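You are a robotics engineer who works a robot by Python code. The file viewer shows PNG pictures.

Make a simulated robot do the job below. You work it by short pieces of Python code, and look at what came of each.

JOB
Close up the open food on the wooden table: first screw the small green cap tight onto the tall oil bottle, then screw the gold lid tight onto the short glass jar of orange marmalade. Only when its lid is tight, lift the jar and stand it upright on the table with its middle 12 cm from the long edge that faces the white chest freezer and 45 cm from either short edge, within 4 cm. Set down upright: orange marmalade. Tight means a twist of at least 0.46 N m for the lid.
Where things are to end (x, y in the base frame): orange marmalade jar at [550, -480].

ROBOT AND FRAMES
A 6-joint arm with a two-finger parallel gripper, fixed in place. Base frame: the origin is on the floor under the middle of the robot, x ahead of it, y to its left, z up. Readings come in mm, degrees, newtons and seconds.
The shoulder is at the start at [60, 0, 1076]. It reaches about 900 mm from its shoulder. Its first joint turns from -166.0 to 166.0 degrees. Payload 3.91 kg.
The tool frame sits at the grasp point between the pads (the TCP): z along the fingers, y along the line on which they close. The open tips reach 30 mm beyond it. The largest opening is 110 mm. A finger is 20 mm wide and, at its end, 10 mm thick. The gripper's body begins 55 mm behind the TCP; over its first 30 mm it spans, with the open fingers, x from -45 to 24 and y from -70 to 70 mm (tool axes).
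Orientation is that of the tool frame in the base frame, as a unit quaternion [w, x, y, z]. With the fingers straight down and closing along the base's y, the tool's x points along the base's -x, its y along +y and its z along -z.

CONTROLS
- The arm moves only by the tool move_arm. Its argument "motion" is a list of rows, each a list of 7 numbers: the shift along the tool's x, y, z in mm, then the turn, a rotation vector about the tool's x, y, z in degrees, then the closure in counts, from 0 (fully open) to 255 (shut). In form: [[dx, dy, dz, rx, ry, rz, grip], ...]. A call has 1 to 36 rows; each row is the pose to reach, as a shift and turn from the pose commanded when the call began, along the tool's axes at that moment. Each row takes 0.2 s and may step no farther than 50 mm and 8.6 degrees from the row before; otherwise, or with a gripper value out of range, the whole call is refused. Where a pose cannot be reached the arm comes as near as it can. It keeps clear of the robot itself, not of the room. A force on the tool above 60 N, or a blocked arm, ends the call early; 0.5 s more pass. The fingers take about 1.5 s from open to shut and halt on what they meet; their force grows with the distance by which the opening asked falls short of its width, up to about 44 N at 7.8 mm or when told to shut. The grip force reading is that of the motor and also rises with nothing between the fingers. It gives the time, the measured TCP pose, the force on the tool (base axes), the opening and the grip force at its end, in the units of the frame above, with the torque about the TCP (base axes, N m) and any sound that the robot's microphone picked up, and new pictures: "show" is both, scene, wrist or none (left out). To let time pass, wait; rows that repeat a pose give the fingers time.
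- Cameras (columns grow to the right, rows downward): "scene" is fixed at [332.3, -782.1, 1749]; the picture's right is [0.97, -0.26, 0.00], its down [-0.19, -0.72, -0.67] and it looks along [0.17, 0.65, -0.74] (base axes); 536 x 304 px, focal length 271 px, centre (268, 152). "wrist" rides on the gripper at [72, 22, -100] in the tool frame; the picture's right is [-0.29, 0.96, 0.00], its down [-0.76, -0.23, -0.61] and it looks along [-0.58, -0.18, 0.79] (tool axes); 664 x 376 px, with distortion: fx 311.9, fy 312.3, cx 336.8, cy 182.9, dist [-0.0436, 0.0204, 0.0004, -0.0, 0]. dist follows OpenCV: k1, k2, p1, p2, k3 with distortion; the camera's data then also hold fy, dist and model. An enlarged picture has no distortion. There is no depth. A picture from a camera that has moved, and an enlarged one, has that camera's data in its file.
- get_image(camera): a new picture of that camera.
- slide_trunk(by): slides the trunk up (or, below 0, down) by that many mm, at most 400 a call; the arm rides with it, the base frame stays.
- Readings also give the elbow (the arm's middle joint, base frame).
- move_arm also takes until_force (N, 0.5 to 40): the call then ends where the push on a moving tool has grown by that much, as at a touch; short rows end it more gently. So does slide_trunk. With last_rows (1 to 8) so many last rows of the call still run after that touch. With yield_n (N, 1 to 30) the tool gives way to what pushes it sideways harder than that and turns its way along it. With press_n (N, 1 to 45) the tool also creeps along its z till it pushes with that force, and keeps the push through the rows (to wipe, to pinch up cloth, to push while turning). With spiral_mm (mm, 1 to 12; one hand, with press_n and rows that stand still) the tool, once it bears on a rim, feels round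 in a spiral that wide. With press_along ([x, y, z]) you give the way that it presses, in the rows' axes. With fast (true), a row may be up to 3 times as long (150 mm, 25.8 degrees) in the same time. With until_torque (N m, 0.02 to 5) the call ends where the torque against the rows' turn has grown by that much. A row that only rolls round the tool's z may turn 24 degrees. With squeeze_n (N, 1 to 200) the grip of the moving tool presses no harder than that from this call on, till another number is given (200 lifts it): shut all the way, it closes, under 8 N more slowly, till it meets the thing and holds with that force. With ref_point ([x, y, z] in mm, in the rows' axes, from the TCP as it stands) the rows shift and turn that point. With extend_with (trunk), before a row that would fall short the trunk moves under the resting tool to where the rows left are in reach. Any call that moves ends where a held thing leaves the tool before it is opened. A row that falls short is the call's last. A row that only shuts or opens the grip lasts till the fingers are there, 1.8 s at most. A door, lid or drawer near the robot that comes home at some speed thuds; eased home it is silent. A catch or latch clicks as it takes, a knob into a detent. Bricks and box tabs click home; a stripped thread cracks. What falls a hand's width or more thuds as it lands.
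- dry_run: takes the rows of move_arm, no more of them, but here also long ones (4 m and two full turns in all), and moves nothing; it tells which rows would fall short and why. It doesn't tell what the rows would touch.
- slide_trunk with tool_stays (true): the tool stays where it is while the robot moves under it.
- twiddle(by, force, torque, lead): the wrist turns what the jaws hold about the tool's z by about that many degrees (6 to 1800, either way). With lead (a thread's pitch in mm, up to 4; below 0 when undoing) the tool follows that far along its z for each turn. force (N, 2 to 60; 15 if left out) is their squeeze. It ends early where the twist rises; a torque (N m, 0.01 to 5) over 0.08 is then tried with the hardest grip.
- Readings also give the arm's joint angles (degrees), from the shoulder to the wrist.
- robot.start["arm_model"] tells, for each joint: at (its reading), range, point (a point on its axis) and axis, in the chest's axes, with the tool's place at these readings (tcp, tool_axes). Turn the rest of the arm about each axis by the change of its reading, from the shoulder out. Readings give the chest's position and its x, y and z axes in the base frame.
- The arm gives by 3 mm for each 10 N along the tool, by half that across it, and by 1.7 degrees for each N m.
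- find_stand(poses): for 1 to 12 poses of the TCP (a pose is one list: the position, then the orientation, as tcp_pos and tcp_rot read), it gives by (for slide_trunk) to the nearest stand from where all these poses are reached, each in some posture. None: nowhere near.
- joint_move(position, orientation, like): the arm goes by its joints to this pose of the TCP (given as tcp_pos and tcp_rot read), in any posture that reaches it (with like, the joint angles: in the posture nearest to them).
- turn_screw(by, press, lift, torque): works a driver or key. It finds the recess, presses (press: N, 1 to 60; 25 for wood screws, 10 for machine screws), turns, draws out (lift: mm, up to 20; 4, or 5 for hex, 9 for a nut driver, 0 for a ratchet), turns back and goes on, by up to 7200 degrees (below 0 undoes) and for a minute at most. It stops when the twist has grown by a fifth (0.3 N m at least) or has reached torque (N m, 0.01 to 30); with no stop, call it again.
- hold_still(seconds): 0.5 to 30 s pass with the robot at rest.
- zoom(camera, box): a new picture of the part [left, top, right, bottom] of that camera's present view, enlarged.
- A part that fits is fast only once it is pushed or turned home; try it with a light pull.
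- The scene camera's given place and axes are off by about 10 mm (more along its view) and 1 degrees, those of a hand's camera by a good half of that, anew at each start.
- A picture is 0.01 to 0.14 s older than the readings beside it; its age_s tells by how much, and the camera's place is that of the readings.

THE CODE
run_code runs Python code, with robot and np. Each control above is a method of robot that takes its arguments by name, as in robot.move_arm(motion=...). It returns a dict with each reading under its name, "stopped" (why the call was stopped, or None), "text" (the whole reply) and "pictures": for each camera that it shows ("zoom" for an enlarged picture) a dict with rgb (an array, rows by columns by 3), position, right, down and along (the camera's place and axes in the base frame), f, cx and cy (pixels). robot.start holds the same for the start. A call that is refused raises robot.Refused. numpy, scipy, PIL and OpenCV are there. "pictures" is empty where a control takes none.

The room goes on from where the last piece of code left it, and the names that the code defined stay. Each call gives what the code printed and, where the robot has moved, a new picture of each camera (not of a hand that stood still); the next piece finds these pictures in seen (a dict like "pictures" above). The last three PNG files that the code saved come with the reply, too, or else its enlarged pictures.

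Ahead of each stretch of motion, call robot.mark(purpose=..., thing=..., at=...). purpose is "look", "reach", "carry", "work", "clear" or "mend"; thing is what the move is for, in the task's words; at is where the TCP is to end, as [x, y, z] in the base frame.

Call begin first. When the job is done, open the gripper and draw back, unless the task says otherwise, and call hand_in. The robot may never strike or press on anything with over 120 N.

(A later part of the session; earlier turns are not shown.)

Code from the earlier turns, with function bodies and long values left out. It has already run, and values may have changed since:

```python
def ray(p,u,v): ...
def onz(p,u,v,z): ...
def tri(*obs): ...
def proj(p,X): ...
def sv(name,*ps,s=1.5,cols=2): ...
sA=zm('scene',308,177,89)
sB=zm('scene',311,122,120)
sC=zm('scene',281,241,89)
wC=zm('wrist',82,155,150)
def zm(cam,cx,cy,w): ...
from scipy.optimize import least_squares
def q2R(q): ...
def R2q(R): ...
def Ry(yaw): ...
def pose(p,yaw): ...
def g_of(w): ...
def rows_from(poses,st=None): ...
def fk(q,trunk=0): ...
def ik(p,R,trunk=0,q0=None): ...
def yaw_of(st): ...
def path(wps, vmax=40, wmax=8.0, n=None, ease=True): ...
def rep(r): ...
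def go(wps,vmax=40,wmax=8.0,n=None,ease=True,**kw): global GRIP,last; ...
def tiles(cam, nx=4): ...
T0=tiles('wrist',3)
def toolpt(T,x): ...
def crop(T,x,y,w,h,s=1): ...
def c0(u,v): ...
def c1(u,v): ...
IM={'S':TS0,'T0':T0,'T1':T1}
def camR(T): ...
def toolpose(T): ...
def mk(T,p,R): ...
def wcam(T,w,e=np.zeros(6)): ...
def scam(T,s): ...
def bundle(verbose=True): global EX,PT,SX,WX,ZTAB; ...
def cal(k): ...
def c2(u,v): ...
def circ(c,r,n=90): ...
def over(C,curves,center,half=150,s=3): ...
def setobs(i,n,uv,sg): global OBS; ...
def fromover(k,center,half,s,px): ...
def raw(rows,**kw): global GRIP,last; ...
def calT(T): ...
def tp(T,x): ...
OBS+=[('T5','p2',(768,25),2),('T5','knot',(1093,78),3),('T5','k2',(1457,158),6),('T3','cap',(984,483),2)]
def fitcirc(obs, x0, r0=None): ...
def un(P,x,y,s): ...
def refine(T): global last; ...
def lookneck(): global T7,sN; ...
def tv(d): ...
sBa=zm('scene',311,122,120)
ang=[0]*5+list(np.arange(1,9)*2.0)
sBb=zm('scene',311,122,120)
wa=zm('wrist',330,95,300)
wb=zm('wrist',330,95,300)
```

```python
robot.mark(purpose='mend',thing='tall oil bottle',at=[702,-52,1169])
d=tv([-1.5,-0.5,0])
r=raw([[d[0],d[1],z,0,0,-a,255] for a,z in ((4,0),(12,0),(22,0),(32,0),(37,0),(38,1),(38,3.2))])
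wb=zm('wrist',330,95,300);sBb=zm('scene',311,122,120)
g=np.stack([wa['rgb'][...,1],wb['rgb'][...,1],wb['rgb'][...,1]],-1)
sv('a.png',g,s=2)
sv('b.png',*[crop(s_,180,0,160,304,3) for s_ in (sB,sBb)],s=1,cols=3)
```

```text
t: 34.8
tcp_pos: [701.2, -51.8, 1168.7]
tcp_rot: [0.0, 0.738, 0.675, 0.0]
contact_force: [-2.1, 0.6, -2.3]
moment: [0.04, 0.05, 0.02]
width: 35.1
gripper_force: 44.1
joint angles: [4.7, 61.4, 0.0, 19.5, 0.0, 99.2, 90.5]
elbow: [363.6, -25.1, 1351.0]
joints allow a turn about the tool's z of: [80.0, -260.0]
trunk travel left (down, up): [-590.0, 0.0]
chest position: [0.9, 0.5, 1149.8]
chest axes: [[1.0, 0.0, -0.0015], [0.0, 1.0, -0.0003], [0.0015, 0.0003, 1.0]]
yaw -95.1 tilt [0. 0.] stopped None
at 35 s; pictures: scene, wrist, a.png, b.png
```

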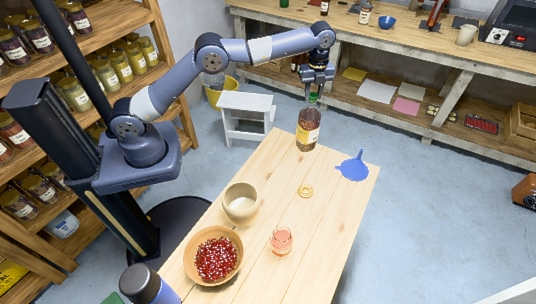

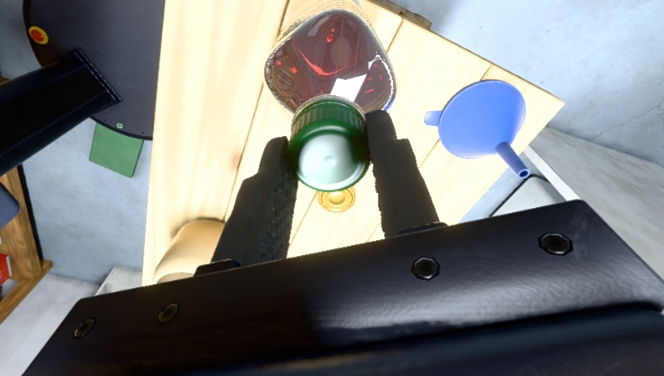

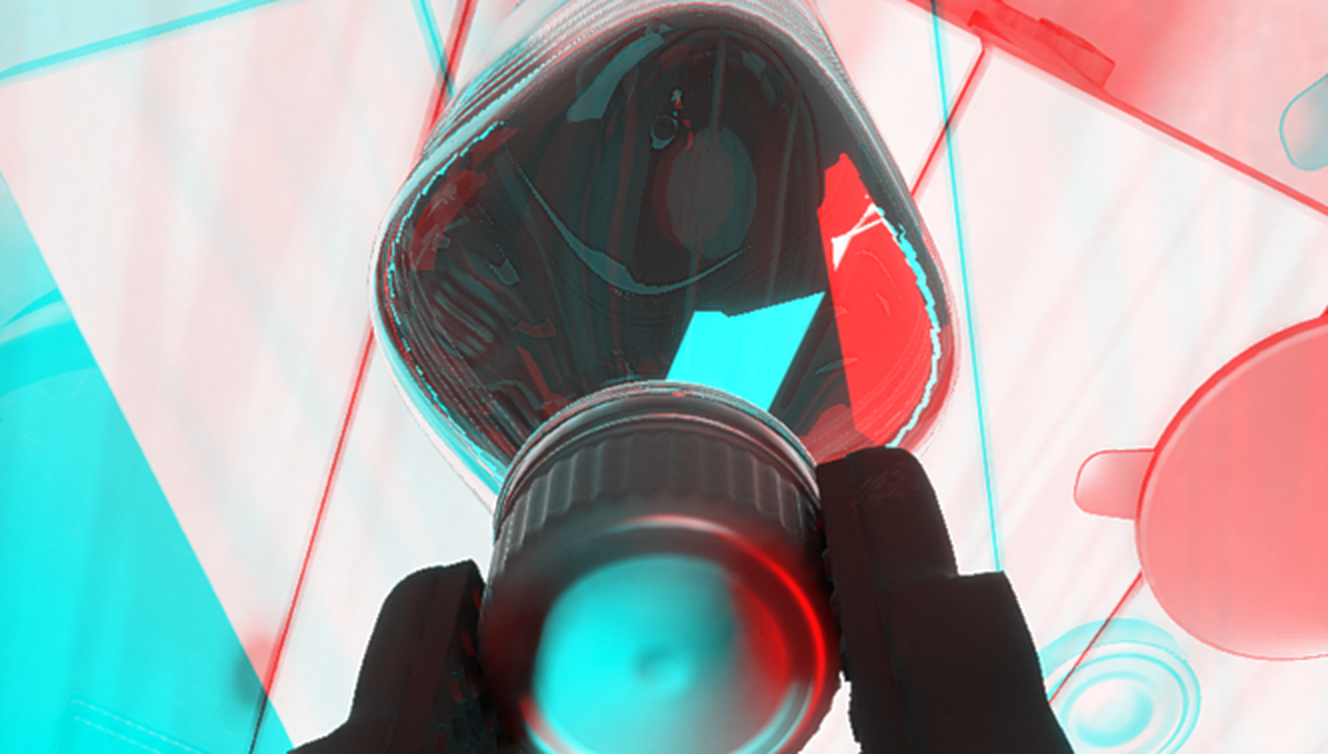

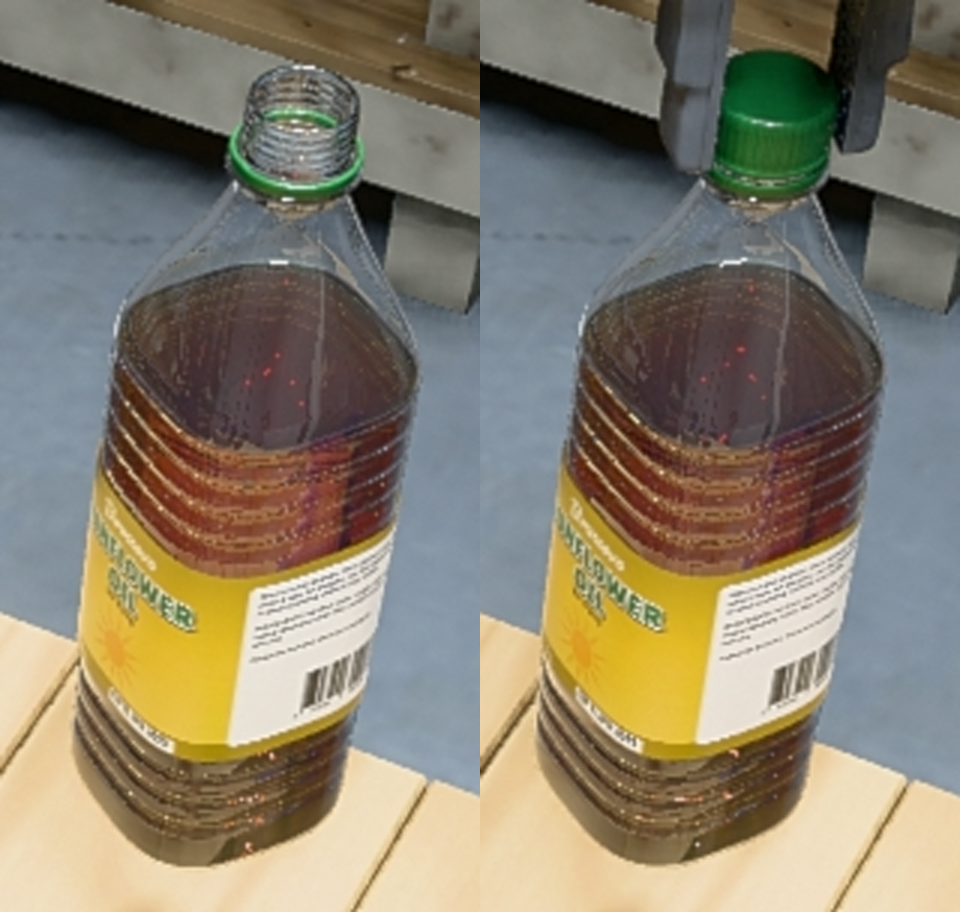

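```python
robot.mark(purpose='clear',thing='tall oil bottle',at=[690,-120,1190])
r=raw([[0,0,0,0,0,0,g_of(82)]])
robot.mark(purpose='reach',thing='gold lid',at=[618,-271,910])
r=go([([696,-95,1187],-90,g_of(82)),([660,-195,1165],-55,g_of(82)),([625,-258,1050],0,g_of(82)),([618,-271,950],40,g_of(82))],vmax=40,wmax=8.3)
T8=tiles('wrist',3);IM['T8']=T8
sv('a.png',T8,s=1);print(PT['lid'],PT['jar'],proj(cal('T8'),PT['lid']))
```

```text
t: 35.8
tcp_pos: [701.4, -51.6, 1168.9]
tcp_rot: [-0.001, 0.738, 0.675, -0.001]
contact_force: [0.5, 0.3, 0.1]
mean force: [-0.12, -0.01, -0.94]
moment: [-0.01, -0.01, -0.01]
width: 81.5
gripper_force: 0.0
joint angles: [4.7, 61.5, 0.0, 19.1, 0.0, 99.5, 90.5]
elbow: [367.1, -24.0, 1347.2]
joints allow a turn about the tool's z of: [80.0, -260.0]
trunk travel left (down, up): [-590.0, 0.0]
chest position: [1.6, 0.9, 1150.3]
chest axes: [[1.0, 0.0, -0.0013], [0.0, 1.0, -0.0003], [0.0013, 0.0003, 1.0]]
yaw -95.1 tilt [-0.16  0.01] stopped None
21 rows
t: 40.9
tcp_pos: [618.7, -272.1, 950.5]
tcp_rot: [-0.001, -0.338, 0.941, 0.0]
contact_force: [0.1, -0.6, 0.1]
moment: [-0.01, -0.01, 0.01]
width: 81.5
gripper_force: 0.1
joint angles: [26.0, 67.4, 0.0, 46.2, 0.0, 66.5, -65.5]
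elbow: [352.7, -144.0, 1317.9]
joints allow a turn about the tool's z of: [230.0, -100.0]
trunk travel left (down, up): [-590.0, 0.0]
chest position: [1.3, -0.4, 1150.6]
chest axes: [[1.0, 0.0, -0.0012], [0.0, 1.0, 0.0002], [0.0012, -0.0002, 1.0]]
yaw 39.5 tilt [-0.11 -0.04] stopped None
[ 618.36 -270.99  885.76] [ 463.28 -452.8   976.33] [[1000.97  337.88]]
at 41 s; pictures: scene, wrist, a.png
```

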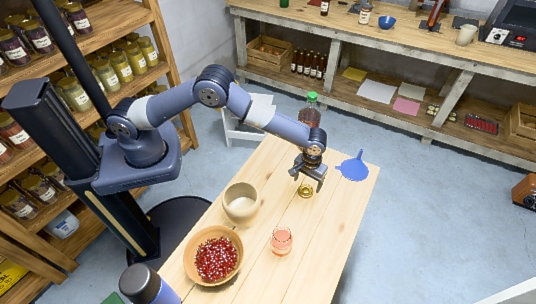

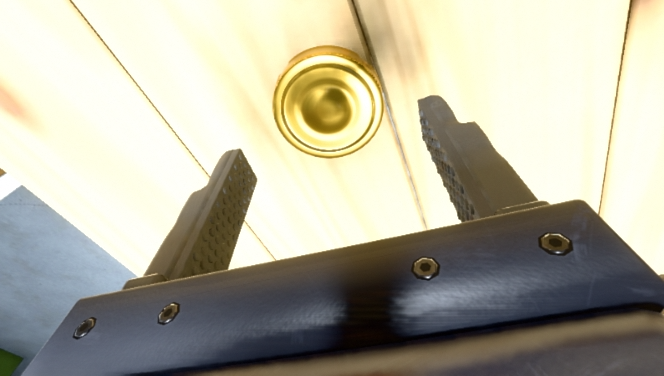

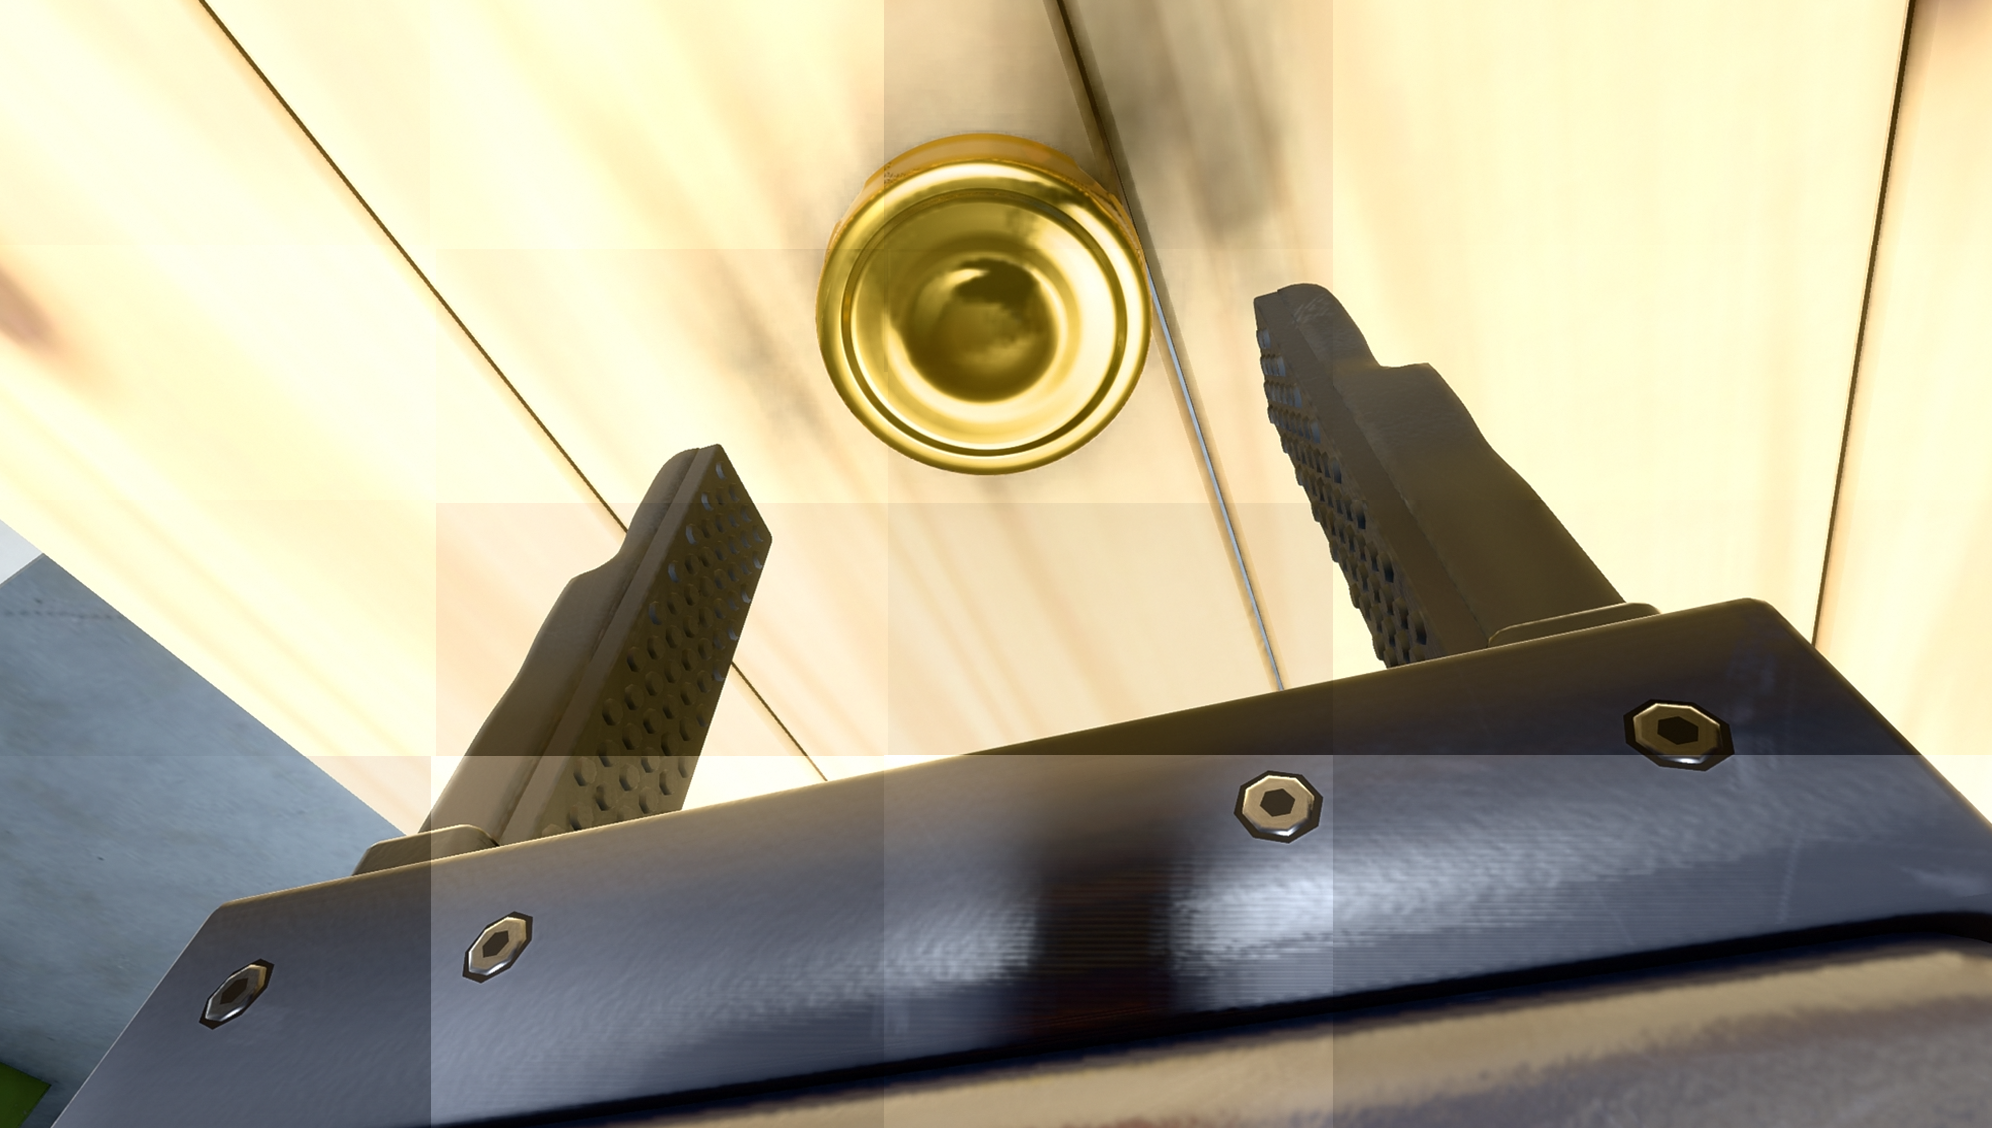

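```python
OBS+=[('T8','lid',(984,330),2)]
bundle(False);print(PT['lid'],PT['jar'],PT['cap'],EX['T8'])
C8=cal('T8');CA=scam(sA,SX)
LG,e=fitcirc([(C8,[(845,322),(1122,322),(984,194),(986,453)]),(CA,un([(324,345),(439,350),(378,299),(384,396)],0,0,1.5))],[618,-271,886,24]);print(LG,e)
cvl=[circ(LG[:3],LG[3]),circ(LG[:3]-[0,0,1],29.5),circ([LG[0],LG[1],ZTAB],29.5)]
sv('a.png',over(C8,cvl,LG[:3],210,2),over(CA,cvl,LG[:3],60,7),over(cal('T0'),cvl,LG[:3],60,7),s=1)
```

```text
rms 0.4299930395013627 wrist [-4.35  0.74  4.65 -0.28  0.52 -0.49] [0.43 0.42 0.55 0.12 0.11 0.17] scene [-1.24 -8.36  6.74 -0.54  0.42 -0.47] table 876.8049789945348 1.2897466098266586
[ 617.51 -274.06  887.51] [ 463.32 -454.04  976.05] [ 679.3  -154.61  894.55] [ 0.04  0.38  0.07  0.02 -0.   -0.  ]
[ 617.27 -274.31  888.54   24.32] [ 0.26  0.18 -0.57  0.8   0.3  -0.78 -0.52  0.33]
at 41 s; pictures: a.png
```

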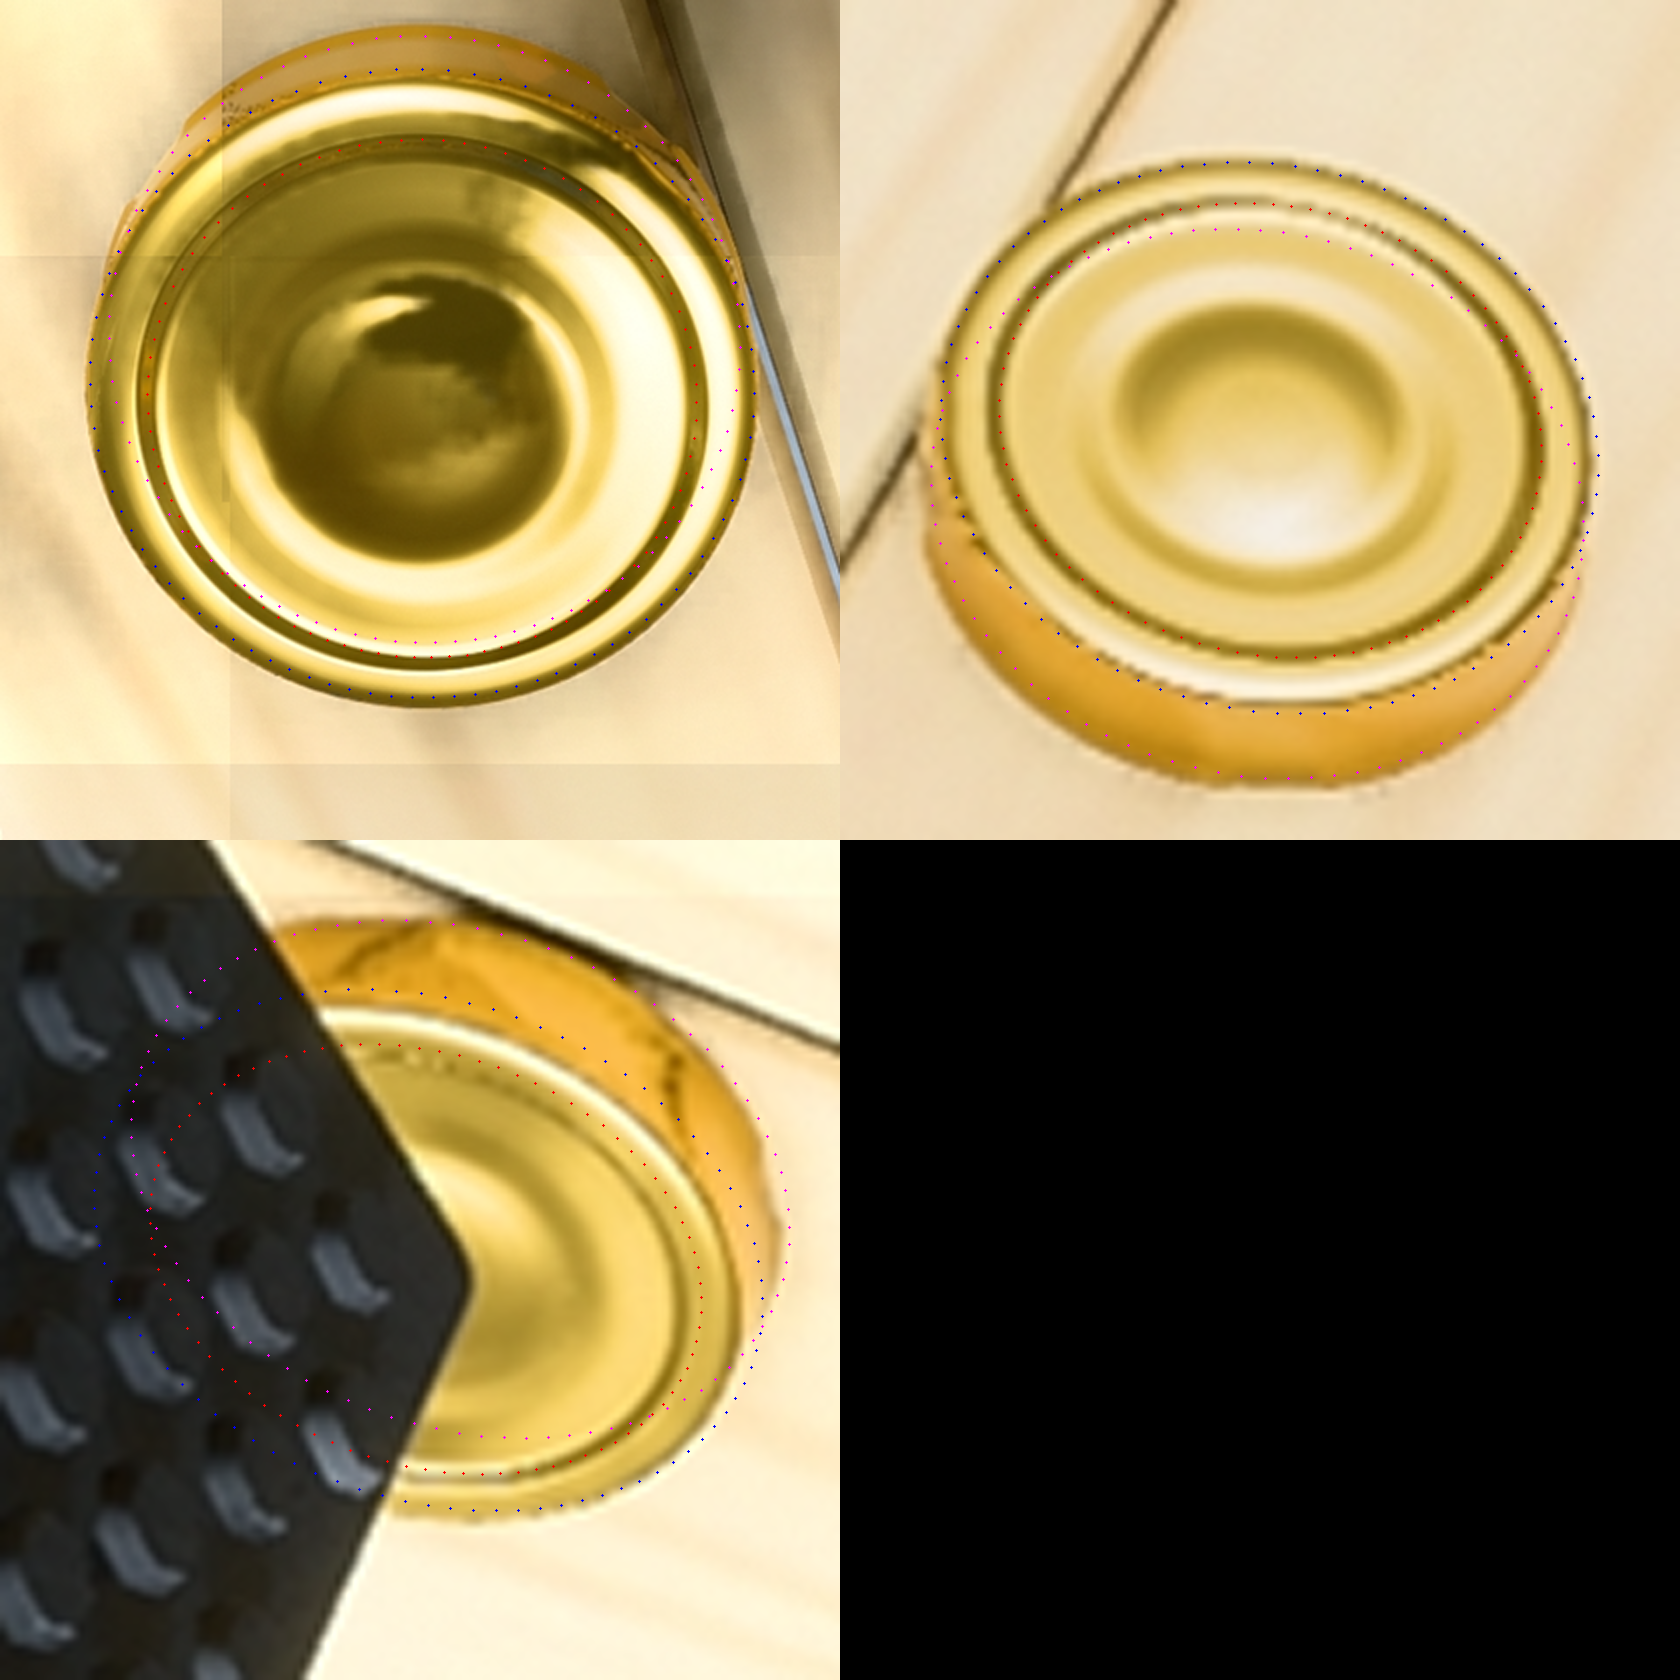

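```python
refine(T8)
r=go([([617.3,-274.6,909.8],40,g_of(76))],vmax=10,until_force=4)
T9=tiles('wrist',3);IM['T9']=T9
C=calT(T9);p=toolpose(T9)[0];print(p)
h=p[2]-LG[2]
sv('a.png',over(C,[circ(LG[:3],LG[3]),tp(T9,circ([0,0,h],LG[3]))],LG[:3],330,1.6),s=1)
```

```text
7 rows
t: 43.1
tcp_pos: [615.6, -273.0, 909.8]
tcp_rot: [0.0, -0.345, 0.938, 0.0]
contact_force: [-0.5, -0.4, -1.0]
moment: [-0.02, 0.04, 0.02]
width: 75.8
gripper_force: 0.1
joint angles: [26.3, 70.8, 0.0, 46.8, 0.0, 62.3, -66.8]
elbow: [359.9, -147.9, 1297.1]
joints allow a turn about the tool's z of: [240.0, -100.0]
trunk travel left (down, up): [-590.0, 0.0]
chest position: [1.3, -0.4, 1150.6]
chest axes: [[1.0, 0.0, -0.0012], [0.0, 1.0, 0.0003], [0.0012, -0.0003, 1.0]]
yaw 40.4 tilt [0. 0.] stopped None
[ 615.71 -273.14  910.31]
at 43 s; pictures: scene, wrist, a.png
```

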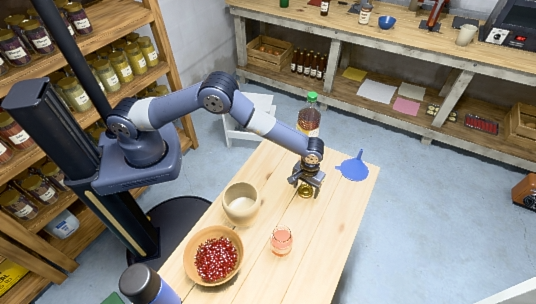

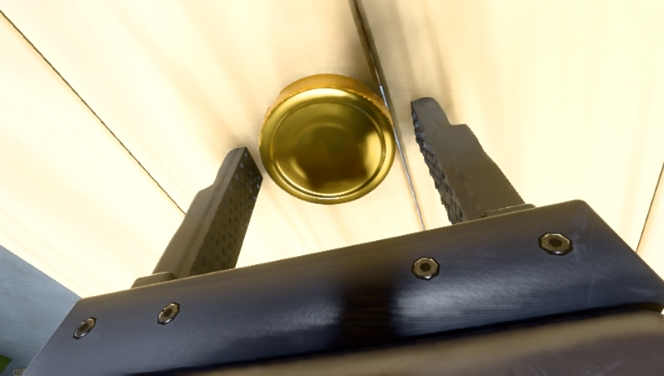

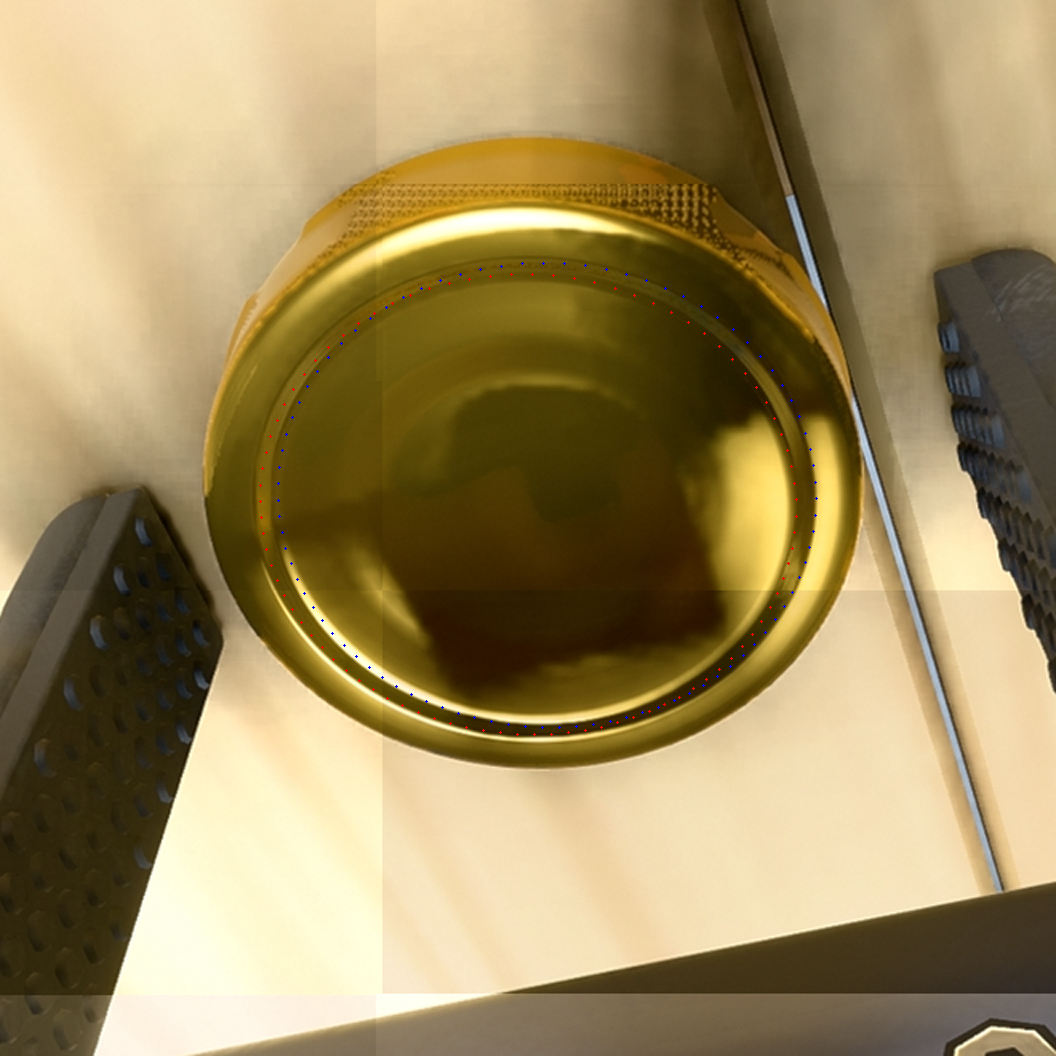

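```python
r=raw([[0,-1,0.5,0,0,0,g_of(70)],[0,-1,0.5,0,0,0,255]])
T10=tiles('wrist',3);C=calT(T10);p=toolpose(T10)[0];print(p)
h=p[2]-LG[2]
sv('a.png',over(C,[tp(T10,circ([0,0,h],LG[3])),tp(T10,circ([0,0,p[2]-ZTAB],30.2))],LG[:3],330,1.4),s=1)
sv('b.png',crop(sC,195,35,160,160,6),crop(wC,110,136,240,240,4),s=1)
```

```text
t: 44.3
tcp_pos: [616.7, -275.0, 909.9]
tcp_rot: [0.003, -0.346, 0.938, -0.003]
contact_force: [-0.2, -0.7, 0.3]
moment: [0.01, 0.01, -0.04]
width: 59.9
gripper_force: 43.8
joint angles: [26.3, 70.8, 0.0, 46.7, 0.1, 62.2, -66.9]
elbow: [359.9, -147.9, 1297.1]
joints allow a turn about the tool's z of: [240.0, -100.0]
trunk travel left (down, up): [-590.0, 0.0]
chest position: [1.3, -0.4, 1150.6]
chest axes: [[1.0, 0.0, -0.0012], [0.0, 1.0, 0.0003], [0.0012, -0.0003, 1.0]]
yaw 40.5 tilt [ 0.44 -0.2 ] stopped None
[ 616.96 -275.01  910.3 ]
at 44 s; pictures: scene, wrist, a.png, b.png
```

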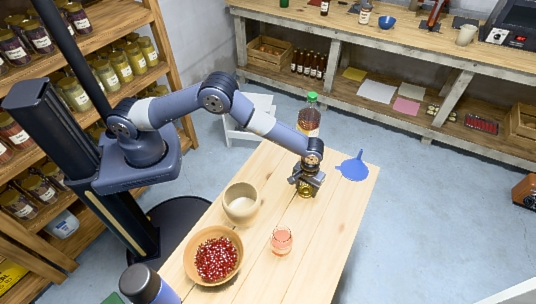

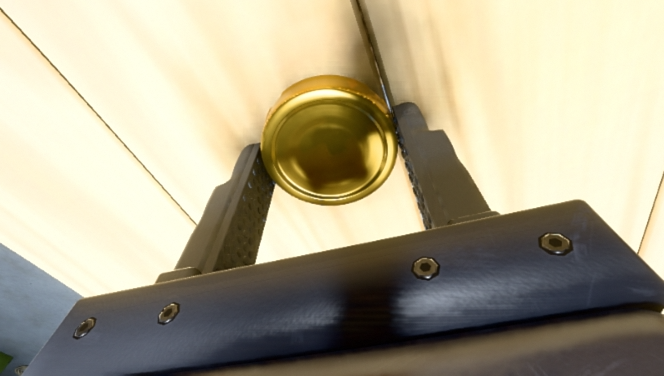

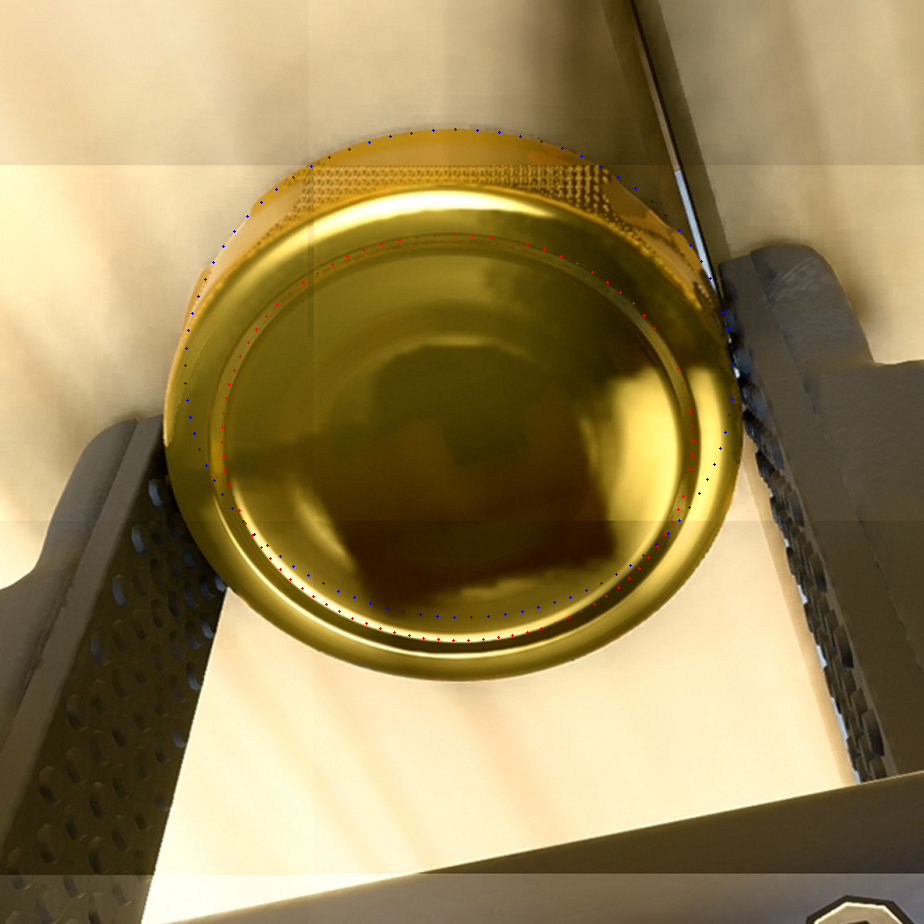

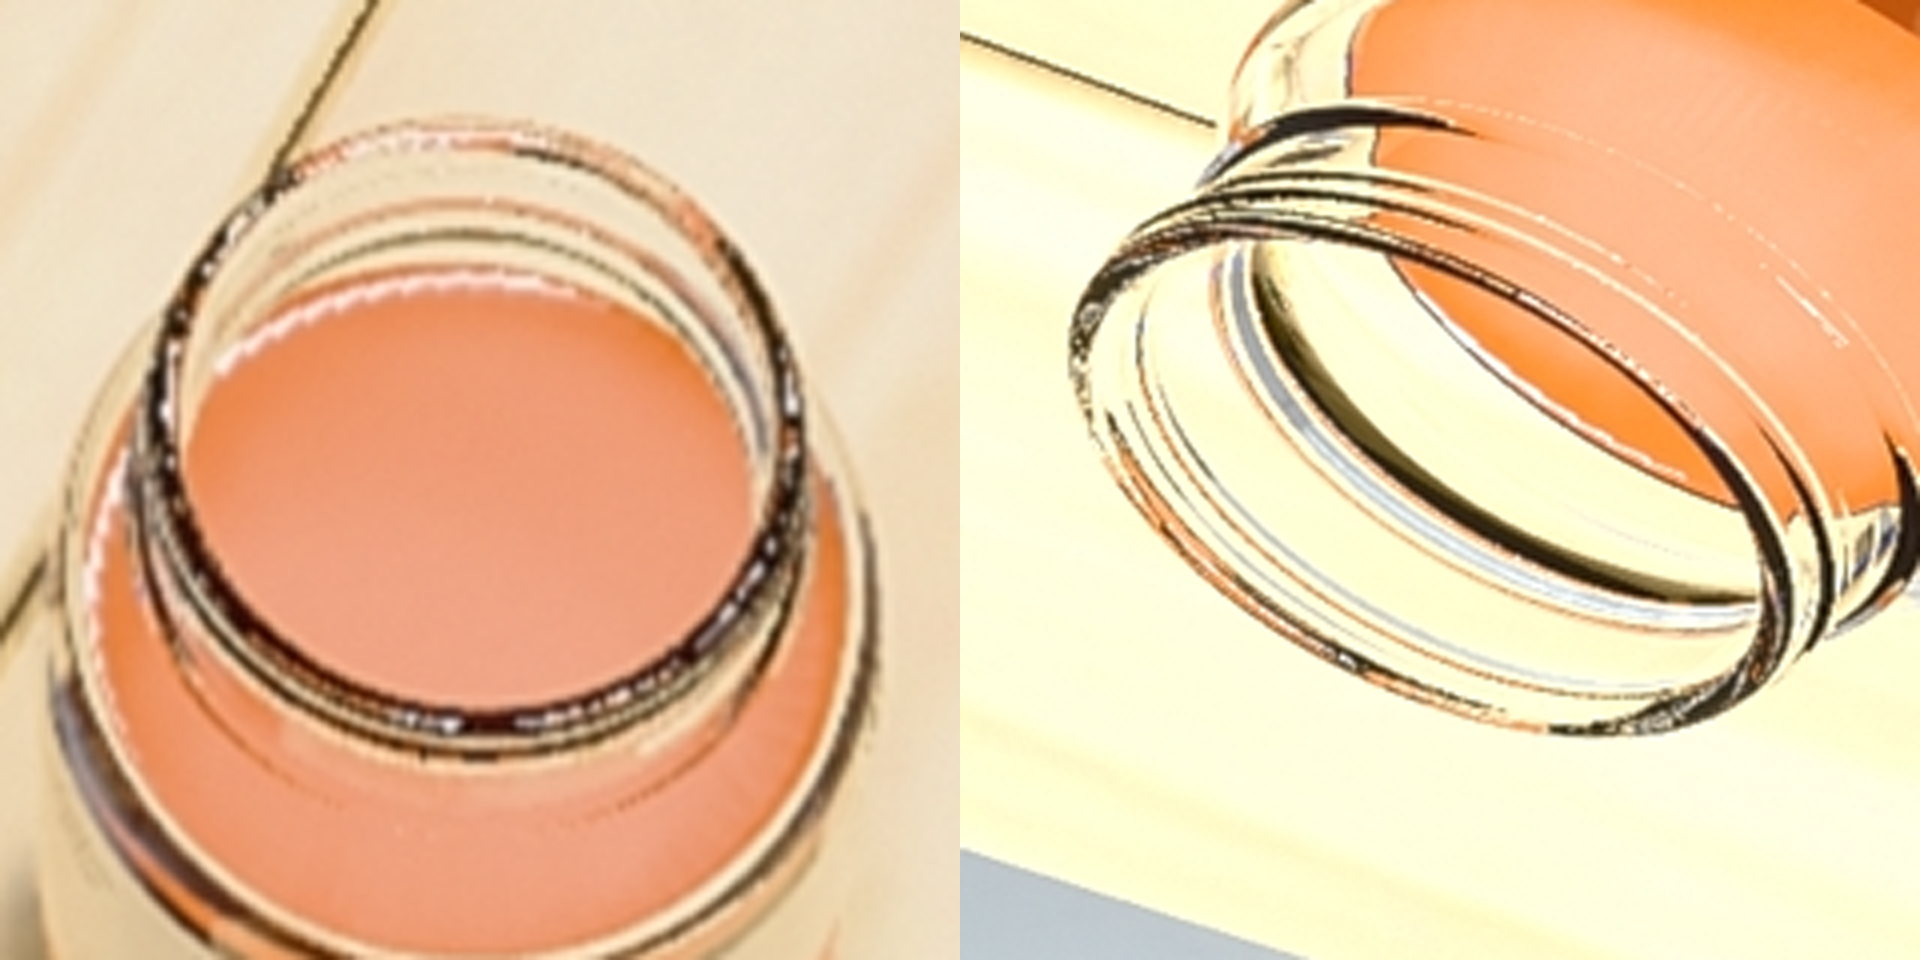

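```python
jS=un([(163,420),(205,270),(320,160),(460,128),(620,165),(740,265),(792,410),(760,575),(640,690),(470,722),(320,680),(205,575)],195,35,6)
jW=un(np.array([(1082,340),(1150,248),(1300,226),(1500,290),(1700,440),(1772,590),(1700,712),(1550,728),(1350,662),(1180,545),(1105,440)])-[960,0],110,136,4)
wC['st']=T0['st']
JM,e=fitcirc([(scam(sC,SX),jS),(wcam(wC,WX,EX['T0'])[0],jW)],[463,-454,976,27]);print(JM,e)
robot.mark(purpose='carry',thing='gold lid',at=[463,-454,1003])
refine(T10)
r=go([([612,-281,960],46,255),([570,-330,1035],72,255),([505,-403,1052],102,255)],vmax=40)
T11=tiles('wrist',3);IM['T11']=T11
sv('a.png',T11,s=1)
sv('b.png',over(cal('T11'),[circ(JM[:3],JM[3])],JM[:3],250,2),s=1);print(proj(cal('T11'),JM[:3]))
```

```text
[ 463.55 -454.62  979.5    26.28] [ 0.28  0.19  0.39  0.01 -0.15  0.02 -0.16  0.17  0.22 -0.05  0.27  0.64
 -0.28 -0.21 -0.01 -0.52 -0.41 -0.14  0.44  0.37 -0.38 -0.2  -0.49]
12 rows
t: 47.2
tcp_pos: [504.5, -402.8, 1051.7]
tcp_rot: [0.002, 0.776, -0.63, -0.002]
contact_force: [-0.8, 0.1, -0.3]
moment: [0.01, -0.02, 0.03]
width: 59.9
gripper_force: 44.0
joint angles: [42.2, 55.9, 0.0, 50.1, -0.1, 74.2, -143.9]
elbow: [269.8, -189.8, 1378.9]
joints allow a turn about the tool's z of: [310.0, -20.0]
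trunk travel left (down, up): [-590.0, 0.0]
chest position: [0.9, -0.7, 1150.6]
chest axes: [[1.0, 0.0, -0.0008], [0.0, 1.0, 0.0006], [0.0008, -0.0006, 1.0]]
yaw 101.9 tilt [-0.32 -0.03] stopped None
[[1228.35  -25.57]]
at 47 s; pictures: scene, wrist, a.png, b.png
```

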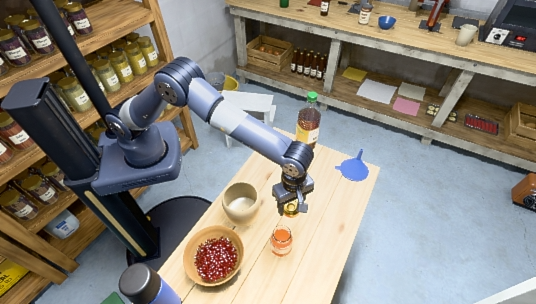

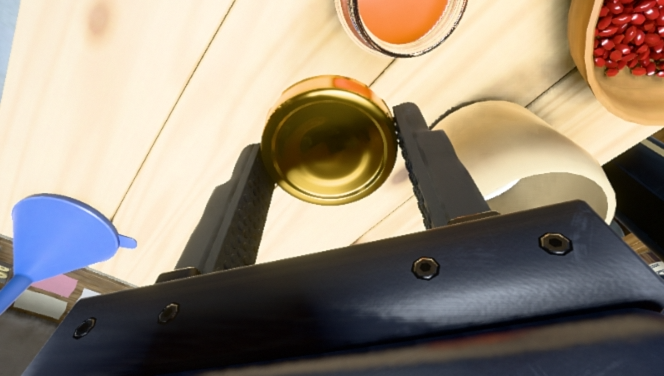

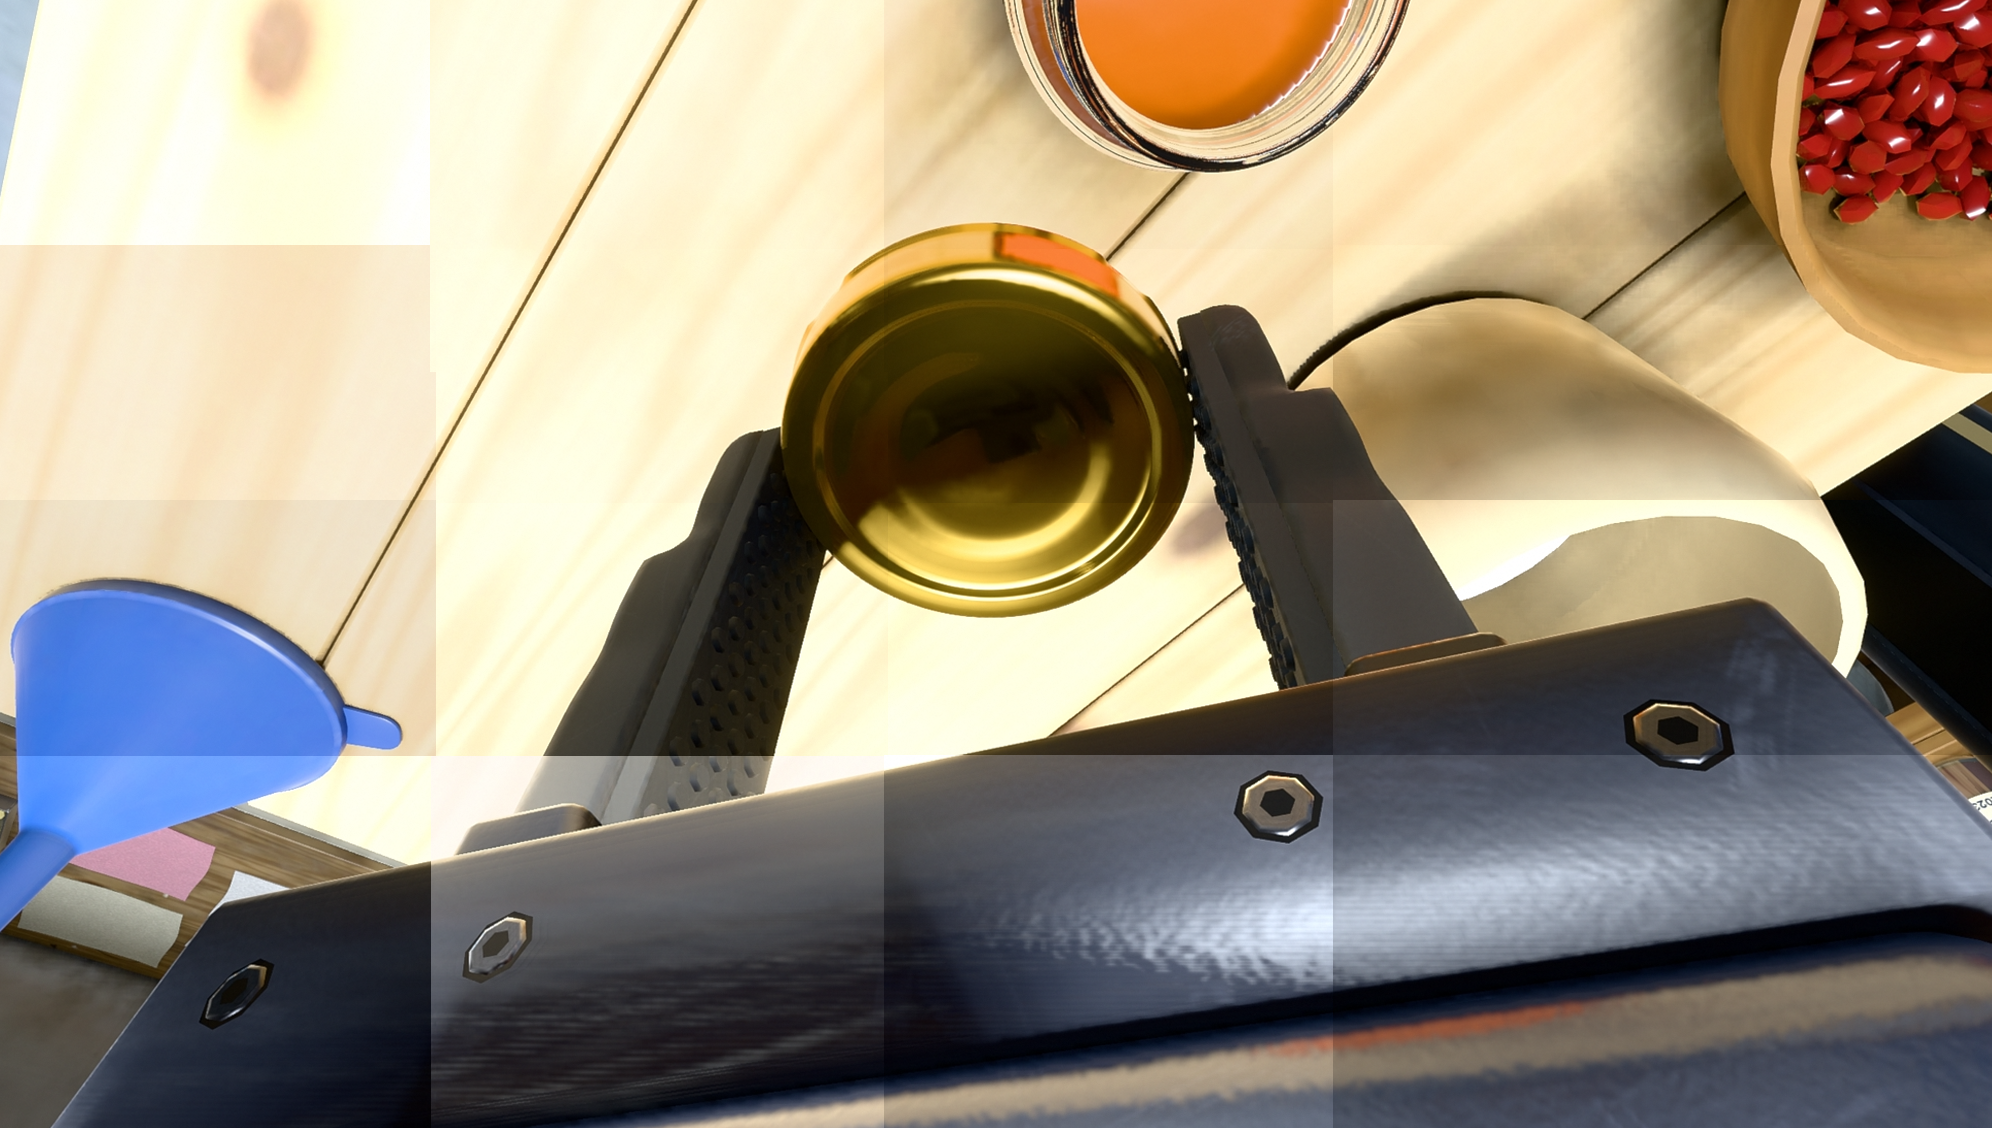

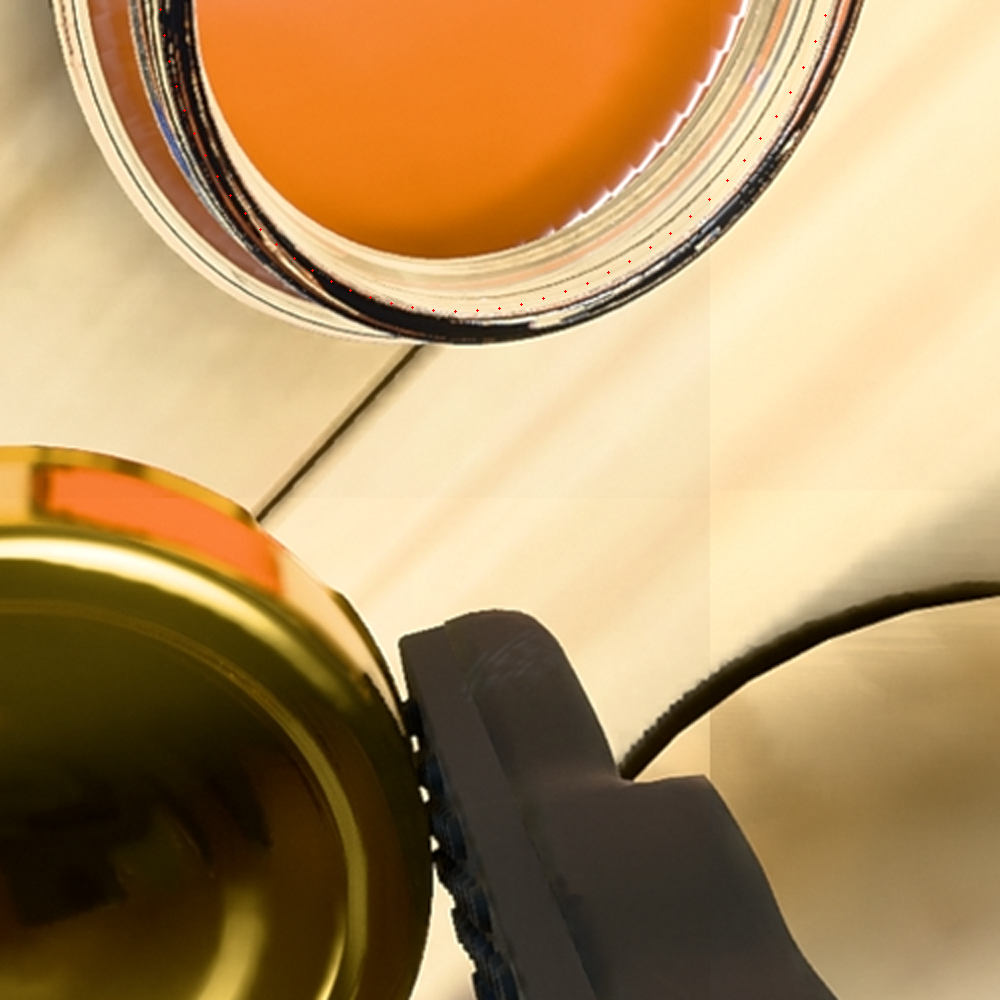

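```python
OBS+=[('T11','k4',(277,45),4),('S','k4',c0(1133,1224),2),('T11','tab',(401,735),3)]
j11=un([(178,10),(197,120),(245,215),(320,285),(410,324),(510,331),(620,298),(720,225),(800,125),(848,10)],978,0,2)
for it in range(3):
    C=cal('T11')
    s_=least_squares(lambda x:[np.linalg.norm(onz(C,*q,JM[2])[:2]-x[:2])-x[2] for q in j11],[463,-454,27]);print(s_.x)
    setobs('T11','jar',proj(C,np.r_[s_.x[:2],JM[2]])[0],2)
    for k,Cz,pts in (('S',scam(sC,SX),jS),('T0',wcam(wC,WX,EX['T0'])[0],jW)):
        s_=least_squares(lambda x:[np.linalg.norm(onz(Cz,*q,JM[2])[:2]-x[:2])-x[2] for q in pts],[463,-454,27]);print(k,s_.x)
        setobs(k,'jar',proj(cal(k),np.r_[s_.x[:2],JM[2]])[0]+(1 if k=='T0' else 0)*0,1)
    if it<2:
        bundle(False);JM[:3]=PT['jar'];print(JM,EX['T11'])
refine(T11)
r=go([([JM[0]+6,JM[1]+7,1040],111,255),([JM[0],JM[1],JM[2]+33.5+8],114,255)],vmax=20)
def lookjar():
    global T12,sJ
    T12=tiles('wrist',3);sJ=zm('scene',281,241,89)
    lidc=[tp(T12,circ([-.3,-.4,33.5],30.2))]
    sv('a.png',over(calT(T12),[circ(JM[:3],27)]+lidc,tp(T12,[0,0,50]),330,1.5),crop(sJ,120,0,304,304,3.25),s=1)
    print(toolpose(T12)[0])
lookjar()
```

```text
[ 462.12 -452.68   26.25]
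S [ 463.33 -454.63   26.42]
T0 [ 463.79 -454.62   26.12]
rms 0.4223027342951237 wrist [-4.29  0.83  4.65 -0.3   0.5  -0.39] [0.43 0.39 0.55 0.11 0.11 0.14] scene [-3.08 -4.57  6.47 -0.64  0.4  -0.65] table 877.0726088328552 1.2414955807301598
[ 462.46 -452.94  980.55   26.28] [ 0.14 -0.1  -0.04  0.   -0.01  0.01]
[ 462.4  -452.88   26.08]
S [ 462.48 -453.43   26.35]
T0 [ 462.57 -453.     26.03]
rms 0.4223528500754825 wrist [-4.29  0.83  4.65 -0.3   0.5  -0.39] [0.43 0.39 0.55 0.11 0.11 0.14] scene [-3.08 -4.56  6.47 -0.64  0.4  -0.65] table 877.0733254707144 1.2415043025769754
[ 462.46 -452.94  980.55   26.28] [ 0.14 -0.1  -0.04  0.   -0.01  0.01]
[ 462.4  -452.88   26.08]
S [ 462.48 -453.42   26.35]
T0 [ 462.57 -453.     26.03]
6 rows
t: 49.5
tcp_pos: [463.7, -453.9, 1022.8]
tcp_rot: [-0.002, 0.839, -0.544, 0.003]
contact_force: [0.0, 0.2, 1.1]
moment: [0.0, 0.03, -0.01]
width: 59.9
gripper_force: 44.3
joint angles: [48.4, 58.8, 0.0, 49.8, 0.3, 71.1, -162.7]
elbow: [256.8, -222.7, 1362.5]
joints allow a turn about the tool's z of: [330.0, -10.0]
trunk travel left (down, up): [-590.0, 0.0]
chest position: [0.8, -0.9, 1150.6]
chest axes: [[1.0, 0.0, -0.0008], [0.0, 1.0, 0.0007], [0.0008, -0.0007, 1.0]]
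yaw 114.1 tilt [0.41 0.01] stopped None
[ 463.84 -453.14 1022.32]
at 50 s; pictures: scene, wrist, a.png
```

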